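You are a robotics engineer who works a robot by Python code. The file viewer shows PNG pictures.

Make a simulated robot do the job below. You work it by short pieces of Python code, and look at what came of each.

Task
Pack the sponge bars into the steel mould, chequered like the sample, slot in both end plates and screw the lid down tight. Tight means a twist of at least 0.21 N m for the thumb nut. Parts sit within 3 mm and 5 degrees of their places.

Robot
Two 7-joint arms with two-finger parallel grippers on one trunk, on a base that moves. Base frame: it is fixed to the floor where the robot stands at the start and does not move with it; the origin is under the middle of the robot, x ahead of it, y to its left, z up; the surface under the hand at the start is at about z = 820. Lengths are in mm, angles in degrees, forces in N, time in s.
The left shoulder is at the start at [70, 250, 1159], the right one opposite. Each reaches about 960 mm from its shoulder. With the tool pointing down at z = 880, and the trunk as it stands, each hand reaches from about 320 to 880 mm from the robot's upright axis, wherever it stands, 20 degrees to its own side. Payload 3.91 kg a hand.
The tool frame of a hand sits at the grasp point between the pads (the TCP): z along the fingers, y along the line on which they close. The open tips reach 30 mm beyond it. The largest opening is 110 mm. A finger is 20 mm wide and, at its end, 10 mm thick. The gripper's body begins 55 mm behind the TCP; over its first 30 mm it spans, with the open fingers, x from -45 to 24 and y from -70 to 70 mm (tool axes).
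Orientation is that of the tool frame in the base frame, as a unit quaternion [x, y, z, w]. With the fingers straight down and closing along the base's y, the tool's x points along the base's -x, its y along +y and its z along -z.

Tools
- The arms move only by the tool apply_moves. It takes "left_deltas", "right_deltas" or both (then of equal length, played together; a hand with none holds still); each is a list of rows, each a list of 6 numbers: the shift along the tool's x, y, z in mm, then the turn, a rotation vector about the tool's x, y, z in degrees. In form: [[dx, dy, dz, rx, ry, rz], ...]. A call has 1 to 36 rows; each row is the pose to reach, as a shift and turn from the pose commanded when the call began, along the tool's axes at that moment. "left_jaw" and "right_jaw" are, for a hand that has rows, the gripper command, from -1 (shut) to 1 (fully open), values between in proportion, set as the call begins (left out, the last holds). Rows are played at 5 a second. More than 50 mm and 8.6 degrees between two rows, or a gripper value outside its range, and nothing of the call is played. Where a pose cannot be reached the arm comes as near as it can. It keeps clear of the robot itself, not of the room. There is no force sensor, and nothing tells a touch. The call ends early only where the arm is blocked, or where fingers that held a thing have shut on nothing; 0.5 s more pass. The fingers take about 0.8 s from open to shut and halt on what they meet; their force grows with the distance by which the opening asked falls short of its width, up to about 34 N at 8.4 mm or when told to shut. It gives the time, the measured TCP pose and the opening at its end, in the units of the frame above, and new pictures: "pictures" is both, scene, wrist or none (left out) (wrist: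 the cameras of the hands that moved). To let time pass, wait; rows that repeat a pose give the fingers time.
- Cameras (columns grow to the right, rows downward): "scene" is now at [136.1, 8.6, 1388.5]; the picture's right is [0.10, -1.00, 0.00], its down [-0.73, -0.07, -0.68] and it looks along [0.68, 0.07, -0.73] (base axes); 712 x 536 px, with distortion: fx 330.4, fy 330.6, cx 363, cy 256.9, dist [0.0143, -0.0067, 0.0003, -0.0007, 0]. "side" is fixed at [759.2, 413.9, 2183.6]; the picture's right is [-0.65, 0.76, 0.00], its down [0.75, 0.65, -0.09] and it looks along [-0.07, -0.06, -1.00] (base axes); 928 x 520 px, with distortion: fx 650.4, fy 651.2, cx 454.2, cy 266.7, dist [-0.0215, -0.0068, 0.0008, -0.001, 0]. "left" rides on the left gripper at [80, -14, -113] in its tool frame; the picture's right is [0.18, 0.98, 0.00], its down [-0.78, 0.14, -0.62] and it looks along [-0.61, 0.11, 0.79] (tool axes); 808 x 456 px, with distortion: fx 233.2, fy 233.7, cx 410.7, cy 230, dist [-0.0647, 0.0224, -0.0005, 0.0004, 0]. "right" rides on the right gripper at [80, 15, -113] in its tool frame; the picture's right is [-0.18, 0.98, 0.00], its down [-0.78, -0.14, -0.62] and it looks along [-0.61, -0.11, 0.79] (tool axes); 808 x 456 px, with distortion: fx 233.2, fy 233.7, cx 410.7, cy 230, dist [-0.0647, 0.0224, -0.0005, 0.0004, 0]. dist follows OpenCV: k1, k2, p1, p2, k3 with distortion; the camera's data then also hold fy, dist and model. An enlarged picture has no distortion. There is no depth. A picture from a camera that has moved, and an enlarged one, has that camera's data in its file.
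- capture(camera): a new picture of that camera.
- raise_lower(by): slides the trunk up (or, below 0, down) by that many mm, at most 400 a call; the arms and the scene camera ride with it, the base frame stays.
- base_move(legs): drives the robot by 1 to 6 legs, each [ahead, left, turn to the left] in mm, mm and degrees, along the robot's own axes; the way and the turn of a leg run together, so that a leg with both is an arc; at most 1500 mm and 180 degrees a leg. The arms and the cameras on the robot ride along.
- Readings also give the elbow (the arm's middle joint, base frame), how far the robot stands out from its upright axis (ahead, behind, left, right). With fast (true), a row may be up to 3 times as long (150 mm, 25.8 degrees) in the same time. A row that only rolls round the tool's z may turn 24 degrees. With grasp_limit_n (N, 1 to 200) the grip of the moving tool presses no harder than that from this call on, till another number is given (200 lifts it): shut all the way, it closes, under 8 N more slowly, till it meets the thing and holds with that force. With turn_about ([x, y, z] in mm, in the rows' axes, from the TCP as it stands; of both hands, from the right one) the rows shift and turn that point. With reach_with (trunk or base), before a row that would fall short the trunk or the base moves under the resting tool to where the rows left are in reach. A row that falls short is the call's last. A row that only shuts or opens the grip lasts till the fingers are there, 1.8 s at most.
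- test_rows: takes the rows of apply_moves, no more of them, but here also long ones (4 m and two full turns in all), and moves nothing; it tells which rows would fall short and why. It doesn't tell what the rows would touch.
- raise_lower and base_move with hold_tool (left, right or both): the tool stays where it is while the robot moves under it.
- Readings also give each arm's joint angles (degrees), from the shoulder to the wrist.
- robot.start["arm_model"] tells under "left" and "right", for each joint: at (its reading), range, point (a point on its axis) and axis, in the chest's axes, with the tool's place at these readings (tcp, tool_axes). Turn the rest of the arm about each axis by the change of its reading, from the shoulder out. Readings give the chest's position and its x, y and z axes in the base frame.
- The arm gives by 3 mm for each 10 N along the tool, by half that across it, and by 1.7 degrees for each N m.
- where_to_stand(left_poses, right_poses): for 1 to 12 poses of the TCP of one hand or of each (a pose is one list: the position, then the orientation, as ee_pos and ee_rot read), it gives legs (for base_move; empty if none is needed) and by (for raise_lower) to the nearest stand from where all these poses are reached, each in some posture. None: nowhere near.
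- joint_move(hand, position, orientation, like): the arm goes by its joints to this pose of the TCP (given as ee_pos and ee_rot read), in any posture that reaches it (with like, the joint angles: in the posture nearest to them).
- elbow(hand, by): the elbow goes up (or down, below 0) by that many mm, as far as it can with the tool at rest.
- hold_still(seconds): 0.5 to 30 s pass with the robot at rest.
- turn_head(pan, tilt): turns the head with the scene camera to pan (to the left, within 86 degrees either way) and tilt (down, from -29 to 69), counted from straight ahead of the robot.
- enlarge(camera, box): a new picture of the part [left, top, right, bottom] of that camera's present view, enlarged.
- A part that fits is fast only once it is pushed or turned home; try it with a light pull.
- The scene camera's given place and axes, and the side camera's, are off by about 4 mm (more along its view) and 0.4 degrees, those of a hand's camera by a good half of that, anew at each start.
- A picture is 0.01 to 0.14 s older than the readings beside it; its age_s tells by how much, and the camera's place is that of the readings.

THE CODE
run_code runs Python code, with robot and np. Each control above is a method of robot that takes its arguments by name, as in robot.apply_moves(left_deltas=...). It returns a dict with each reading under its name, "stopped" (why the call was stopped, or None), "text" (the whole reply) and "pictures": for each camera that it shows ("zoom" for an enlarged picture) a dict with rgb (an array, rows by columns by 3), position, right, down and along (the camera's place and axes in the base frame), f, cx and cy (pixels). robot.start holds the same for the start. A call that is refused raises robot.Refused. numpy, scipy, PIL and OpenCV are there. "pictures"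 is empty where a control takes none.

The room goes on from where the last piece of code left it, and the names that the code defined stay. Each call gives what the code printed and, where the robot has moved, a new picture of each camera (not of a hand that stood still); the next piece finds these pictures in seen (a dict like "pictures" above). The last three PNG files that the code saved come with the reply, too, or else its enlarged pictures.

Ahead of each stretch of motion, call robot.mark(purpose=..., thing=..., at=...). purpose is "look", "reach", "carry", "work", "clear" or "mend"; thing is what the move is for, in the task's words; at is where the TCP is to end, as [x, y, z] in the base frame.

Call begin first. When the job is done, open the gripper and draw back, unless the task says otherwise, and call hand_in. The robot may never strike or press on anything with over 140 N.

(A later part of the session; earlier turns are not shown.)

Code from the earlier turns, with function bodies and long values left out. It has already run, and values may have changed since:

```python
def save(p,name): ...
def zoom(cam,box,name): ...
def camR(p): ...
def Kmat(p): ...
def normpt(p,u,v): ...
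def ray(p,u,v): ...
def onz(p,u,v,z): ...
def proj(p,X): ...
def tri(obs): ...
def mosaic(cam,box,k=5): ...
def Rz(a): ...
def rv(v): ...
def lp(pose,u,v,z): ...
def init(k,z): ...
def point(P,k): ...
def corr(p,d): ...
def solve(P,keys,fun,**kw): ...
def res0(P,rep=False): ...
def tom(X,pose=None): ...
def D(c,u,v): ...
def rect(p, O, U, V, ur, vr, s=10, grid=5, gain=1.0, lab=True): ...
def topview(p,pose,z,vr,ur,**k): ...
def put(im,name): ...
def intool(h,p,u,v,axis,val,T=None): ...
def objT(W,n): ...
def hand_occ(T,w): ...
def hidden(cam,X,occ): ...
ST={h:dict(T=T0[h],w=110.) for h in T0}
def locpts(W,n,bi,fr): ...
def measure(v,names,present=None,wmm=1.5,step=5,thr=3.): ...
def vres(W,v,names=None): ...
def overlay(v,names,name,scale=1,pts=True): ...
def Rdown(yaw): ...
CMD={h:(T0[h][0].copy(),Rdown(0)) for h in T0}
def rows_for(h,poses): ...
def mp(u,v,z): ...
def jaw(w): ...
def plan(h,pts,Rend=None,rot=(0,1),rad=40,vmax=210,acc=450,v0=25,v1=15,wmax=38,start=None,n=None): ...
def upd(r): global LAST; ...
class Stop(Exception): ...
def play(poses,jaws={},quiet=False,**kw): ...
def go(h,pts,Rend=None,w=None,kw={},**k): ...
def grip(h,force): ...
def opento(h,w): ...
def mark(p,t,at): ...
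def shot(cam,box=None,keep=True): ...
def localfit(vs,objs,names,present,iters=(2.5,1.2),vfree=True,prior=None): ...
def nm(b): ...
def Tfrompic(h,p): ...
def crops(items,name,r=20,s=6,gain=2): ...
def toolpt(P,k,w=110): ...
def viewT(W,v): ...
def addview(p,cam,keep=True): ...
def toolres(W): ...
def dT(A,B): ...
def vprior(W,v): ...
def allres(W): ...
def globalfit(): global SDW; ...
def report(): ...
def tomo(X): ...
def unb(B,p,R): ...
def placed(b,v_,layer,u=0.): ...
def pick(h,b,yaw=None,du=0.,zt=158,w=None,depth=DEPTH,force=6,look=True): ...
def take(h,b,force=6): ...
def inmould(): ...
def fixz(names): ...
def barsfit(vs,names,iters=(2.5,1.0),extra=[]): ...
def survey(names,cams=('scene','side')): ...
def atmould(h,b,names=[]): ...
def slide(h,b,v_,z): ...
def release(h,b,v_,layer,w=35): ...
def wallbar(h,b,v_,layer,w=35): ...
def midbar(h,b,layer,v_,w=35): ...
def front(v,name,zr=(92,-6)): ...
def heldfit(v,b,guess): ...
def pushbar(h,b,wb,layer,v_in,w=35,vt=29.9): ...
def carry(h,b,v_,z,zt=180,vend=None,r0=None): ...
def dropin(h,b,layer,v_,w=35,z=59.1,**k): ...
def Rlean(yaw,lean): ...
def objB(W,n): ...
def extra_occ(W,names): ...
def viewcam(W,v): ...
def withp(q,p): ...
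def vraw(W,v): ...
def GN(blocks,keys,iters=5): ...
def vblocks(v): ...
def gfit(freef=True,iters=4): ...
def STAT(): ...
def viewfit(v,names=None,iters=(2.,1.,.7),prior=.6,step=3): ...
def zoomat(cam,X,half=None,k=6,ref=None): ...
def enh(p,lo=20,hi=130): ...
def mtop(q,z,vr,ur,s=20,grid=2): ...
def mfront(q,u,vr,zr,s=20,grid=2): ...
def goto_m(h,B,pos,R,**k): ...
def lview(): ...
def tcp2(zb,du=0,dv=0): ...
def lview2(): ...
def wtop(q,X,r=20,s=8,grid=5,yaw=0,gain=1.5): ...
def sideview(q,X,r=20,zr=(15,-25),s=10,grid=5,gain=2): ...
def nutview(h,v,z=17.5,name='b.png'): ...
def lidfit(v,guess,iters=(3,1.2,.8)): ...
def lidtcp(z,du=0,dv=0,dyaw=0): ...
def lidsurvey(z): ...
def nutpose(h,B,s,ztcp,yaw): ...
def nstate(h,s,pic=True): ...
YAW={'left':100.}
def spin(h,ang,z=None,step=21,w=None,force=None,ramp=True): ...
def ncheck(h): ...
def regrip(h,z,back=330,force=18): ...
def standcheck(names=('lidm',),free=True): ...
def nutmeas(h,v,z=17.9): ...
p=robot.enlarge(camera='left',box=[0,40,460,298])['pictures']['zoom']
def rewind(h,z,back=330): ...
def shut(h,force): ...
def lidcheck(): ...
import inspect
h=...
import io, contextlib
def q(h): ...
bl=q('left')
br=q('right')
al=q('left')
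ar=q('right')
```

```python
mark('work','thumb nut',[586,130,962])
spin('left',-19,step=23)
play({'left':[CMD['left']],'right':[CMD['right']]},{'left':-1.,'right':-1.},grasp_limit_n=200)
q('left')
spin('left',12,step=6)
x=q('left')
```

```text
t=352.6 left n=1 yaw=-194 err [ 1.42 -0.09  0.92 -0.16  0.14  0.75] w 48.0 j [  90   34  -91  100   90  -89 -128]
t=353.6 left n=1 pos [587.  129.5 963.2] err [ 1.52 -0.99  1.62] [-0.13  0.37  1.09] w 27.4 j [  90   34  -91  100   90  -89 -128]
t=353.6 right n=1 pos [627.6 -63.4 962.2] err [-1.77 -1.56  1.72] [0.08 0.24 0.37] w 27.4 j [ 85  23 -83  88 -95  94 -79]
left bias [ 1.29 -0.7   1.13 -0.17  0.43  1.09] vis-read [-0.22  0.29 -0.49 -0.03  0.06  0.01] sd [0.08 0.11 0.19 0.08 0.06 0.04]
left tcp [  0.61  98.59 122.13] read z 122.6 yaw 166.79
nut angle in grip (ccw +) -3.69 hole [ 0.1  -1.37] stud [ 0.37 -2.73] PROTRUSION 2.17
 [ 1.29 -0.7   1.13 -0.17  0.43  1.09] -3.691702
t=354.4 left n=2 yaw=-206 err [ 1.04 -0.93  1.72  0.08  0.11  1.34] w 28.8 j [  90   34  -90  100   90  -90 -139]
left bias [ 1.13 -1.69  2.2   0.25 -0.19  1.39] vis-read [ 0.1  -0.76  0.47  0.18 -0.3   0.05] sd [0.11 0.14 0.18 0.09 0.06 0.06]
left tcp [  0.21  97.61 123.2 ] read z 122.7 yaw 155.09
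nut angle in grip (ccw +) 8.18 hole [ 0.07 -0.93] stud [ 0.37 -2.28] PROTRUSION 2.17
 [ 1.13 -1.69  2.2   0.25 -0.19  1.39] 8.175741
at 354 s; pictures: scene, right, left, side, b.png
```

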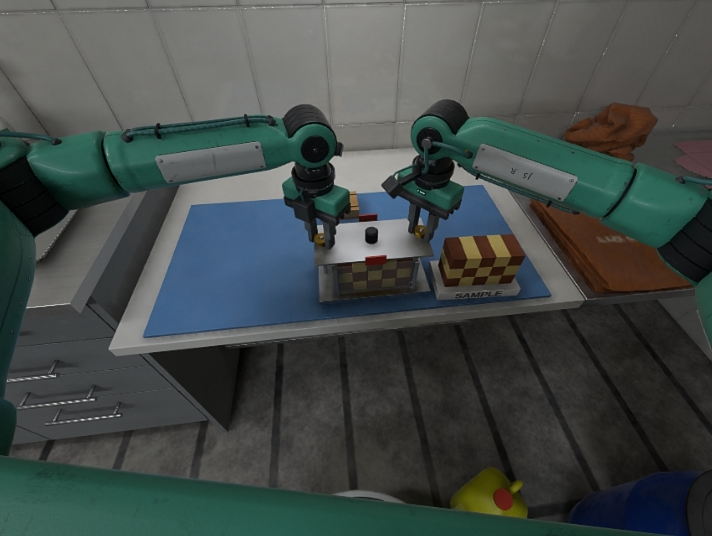

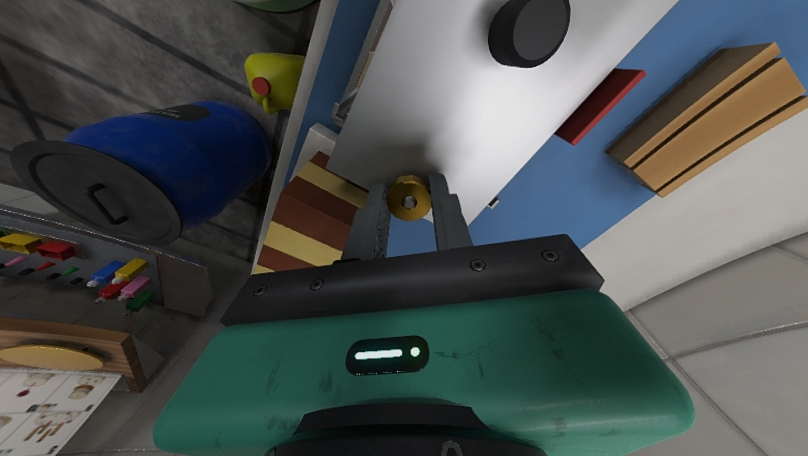

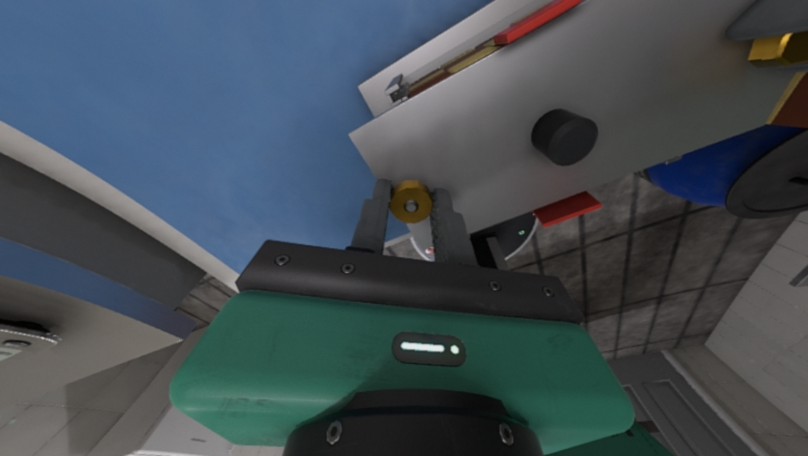

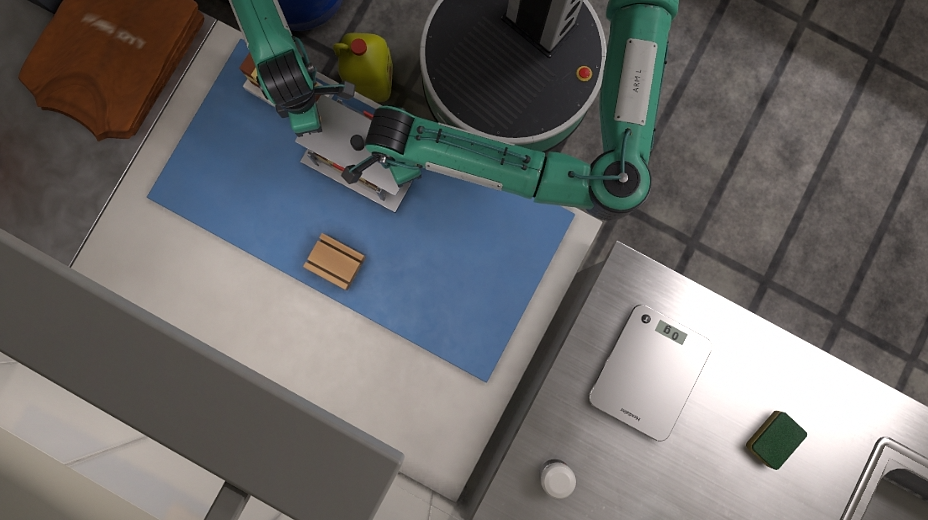

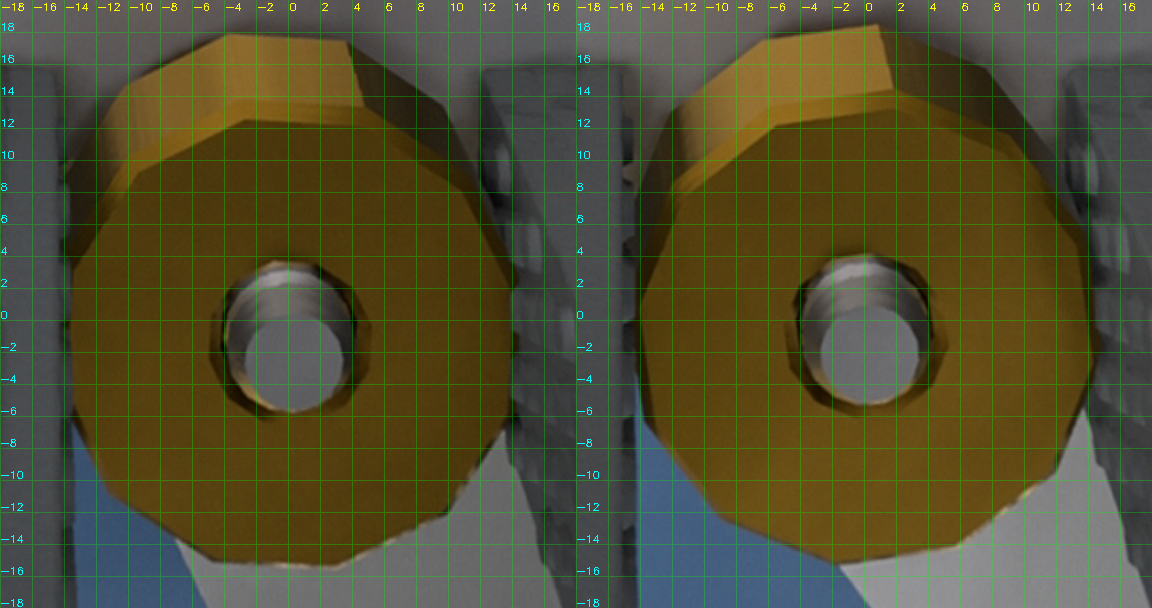

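```python
P={}
for h,end in (('left',[560,260,1070]),('right',[620,-190,1070])):
    up=CMD[h][0]+np.array([0,0,65.])
    P[h]=plan(h,[up,np.array(end,float)],CMD[h][1])
n=max(len(v) for v in P.values())
for h,end in (('left',[560,260,1070]),('right',[620,-190,1070])):
    up=CMD[h][0]+np.array([0,0,65.])
    P[h]=[CMD[h]]+list(plan(h,[up,np.array(end,float)],CMD[h][1],n=n))
    print(h,[np.round(p[0]).tolist() for p in P[h]])
t=robot.test_rows(left_deltas=rows_for('left',P['left']),right_deltas=rows_for('right',P['right']))
print(t['text'][:800])
```

```text
left [[585.0, 130.0, 962.0], [585.0, 130.0, 973.0], [585.0, 132.0, 1001.0], [582.0, 148.0, 1028.0], [576.0, 181.0, 1043.0], [569.0, 214.0, 1055.0], [564.0, 238.0, 1063.0], [561.0, 254.0, 1068.0], [560.0, 260.0, 1070.0]]
right [[629.0, -62.0, 960.0], [629.0, -62.0, 972.0], [629.0, -63.0, 1000.0], [628.0, -79.0, 1027.0], [626.0, -111.0, 1043.0], [623.0, -144.0, 1054.0], [622.0, -169.0, 1063.0], [620.0, -184.0, 1068.0], [620.0, -190.0, 1070.0]]
every row is in reach
at 354 s; pictures: scene, side
```

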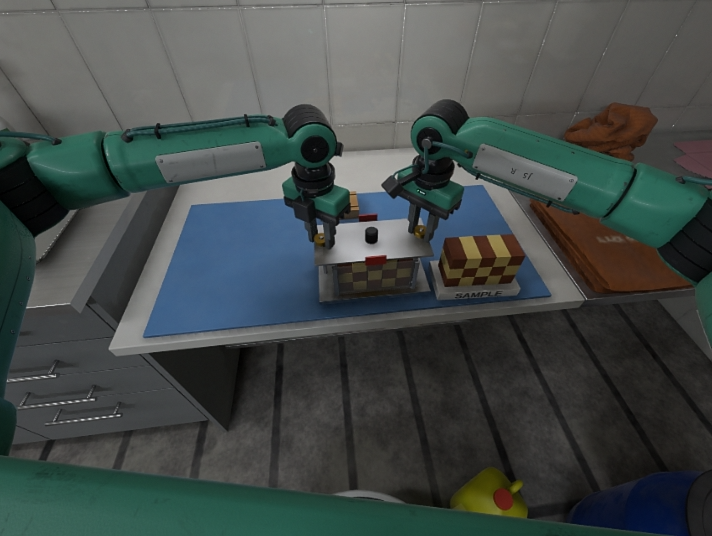

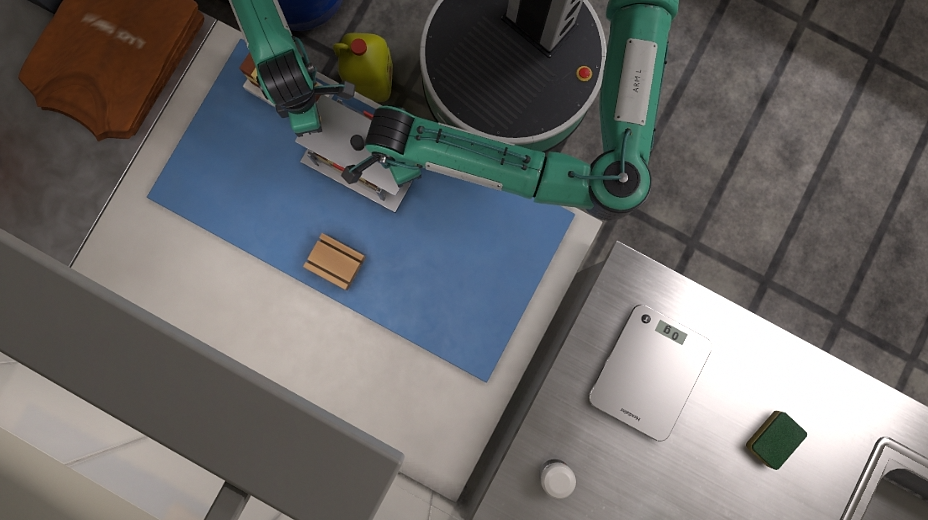

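```python
mark('clear','thumb nut',[560,260,1070])
r=play(P,{'left':jaw(60),'right':jaw(60)})
p=zoomat('scene',mp(0,0,60),k=5);save(p,'a')
p=zoomat('scene',mp(0,-110,50),k=2.8);save(p,'b')
p=zoomat('side',mp(0,0,70),k=4);save(p,'c')
```

```text
t=357.0 left n=9 pos [ 559.   259.6 1071. ] err [-1.  -0.4  1. ] [0.1  0.22 0.76] w 59.8 j [  99   51  -85  106   98  -99 -150]
t=357.0 right n=9 pos [ 619.  -191.4 1071. ] err [-1.  -1.4  1. ] [ 0.12  0.35 -0.1 ] w 60.2 j [ 95  38 -82  93 -85 101 -87]
Traceback (most recent call last):
  File "code83", line 3, in <module>
    p=zoomat('scene',mp(0,0,60),k=5);save(p,'a')
                                     ~~~~^^^^^^^
  File "code1", line 4, in save
    def save(p,name): Image.fromarray(p['rgb']).save(name)
                      ~~~~~~~~~~~~~~~~~~~~~~~~~~~~~~^^^^^^
ValueError: unknown file extension:
at 357 s; pictures: scene, right, left, side, 736_zoom.png
```

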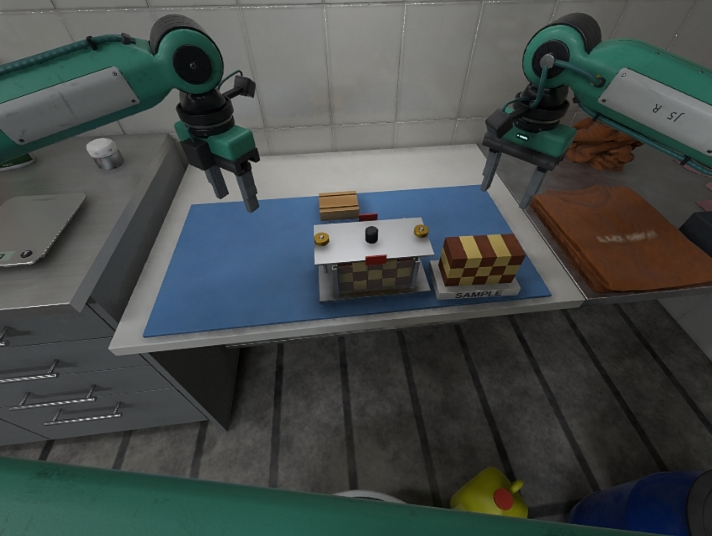

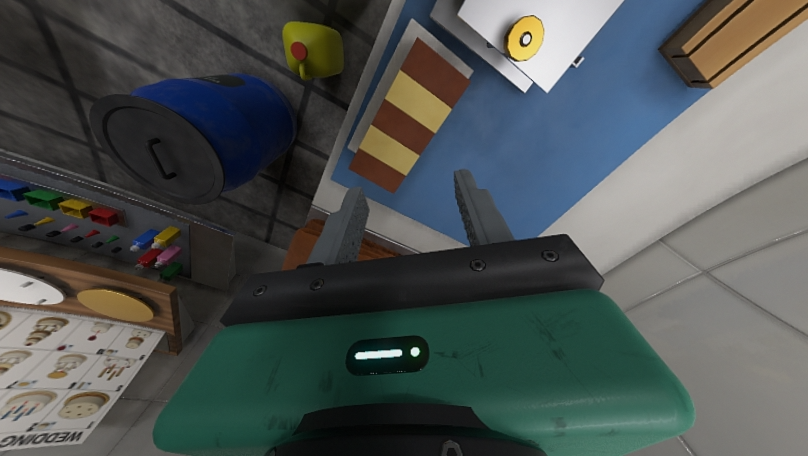

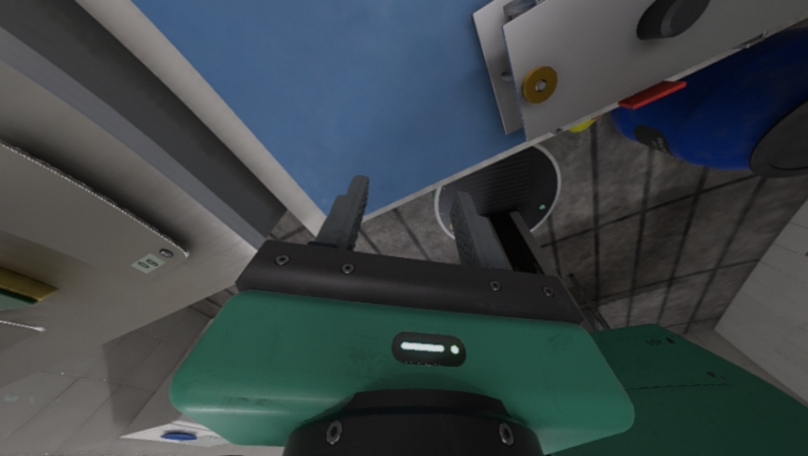

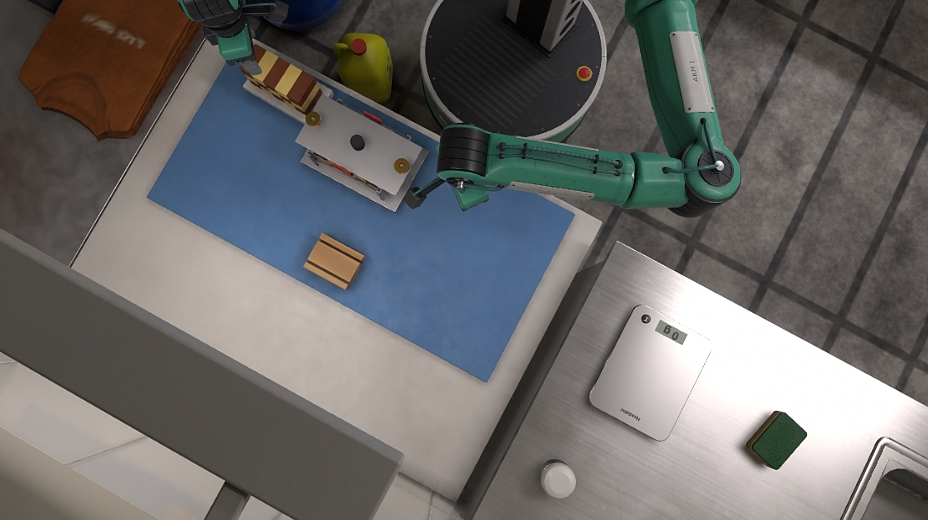

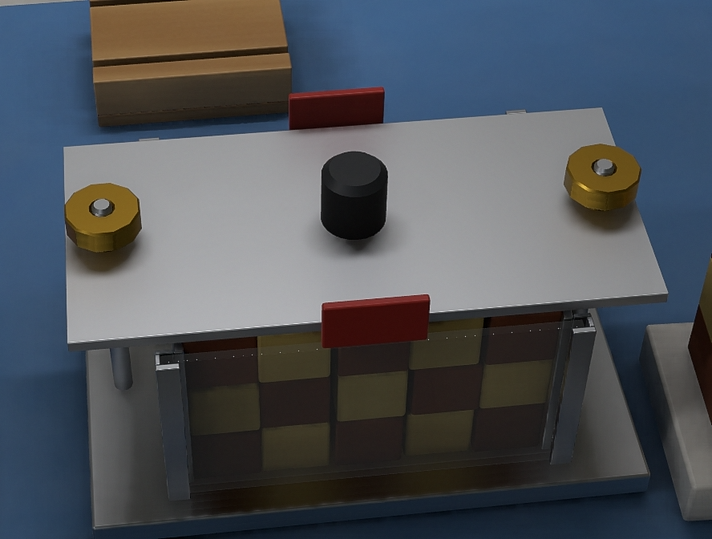

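```python
p=zoomat('scene',mp(0,-110,40),k=2.8);save(p,'b.png')
p=zoomat('side',mp(0,-30,70),k=3.2);save(p,'c.png')
```

```text
at 357 s; pictures: b.png, c.png
```

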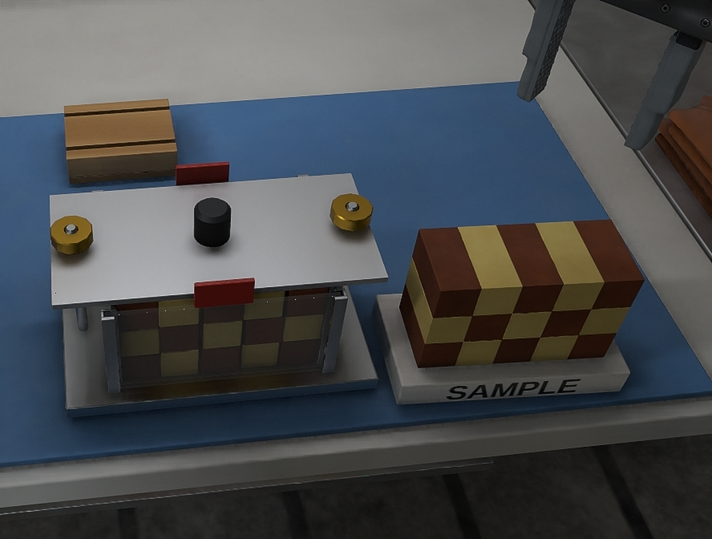

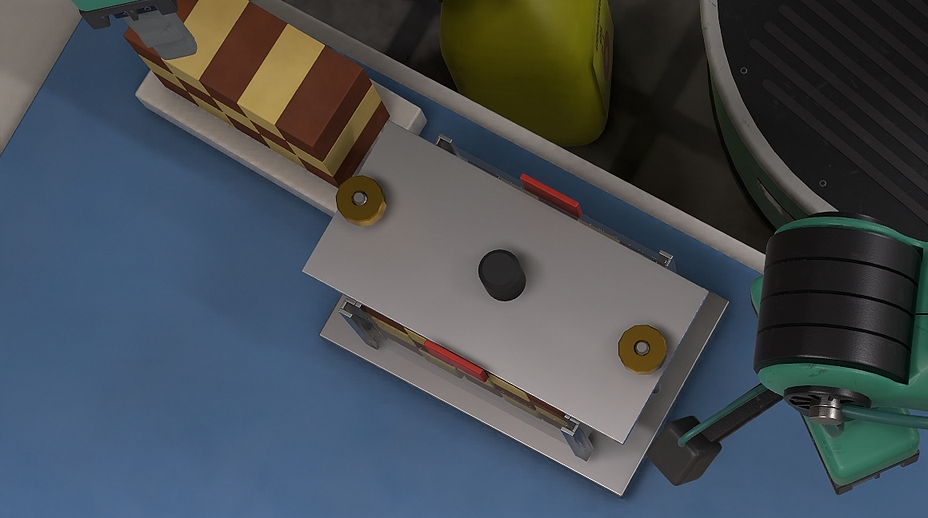

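Request:
hand_in()

```text
Handed in.
```

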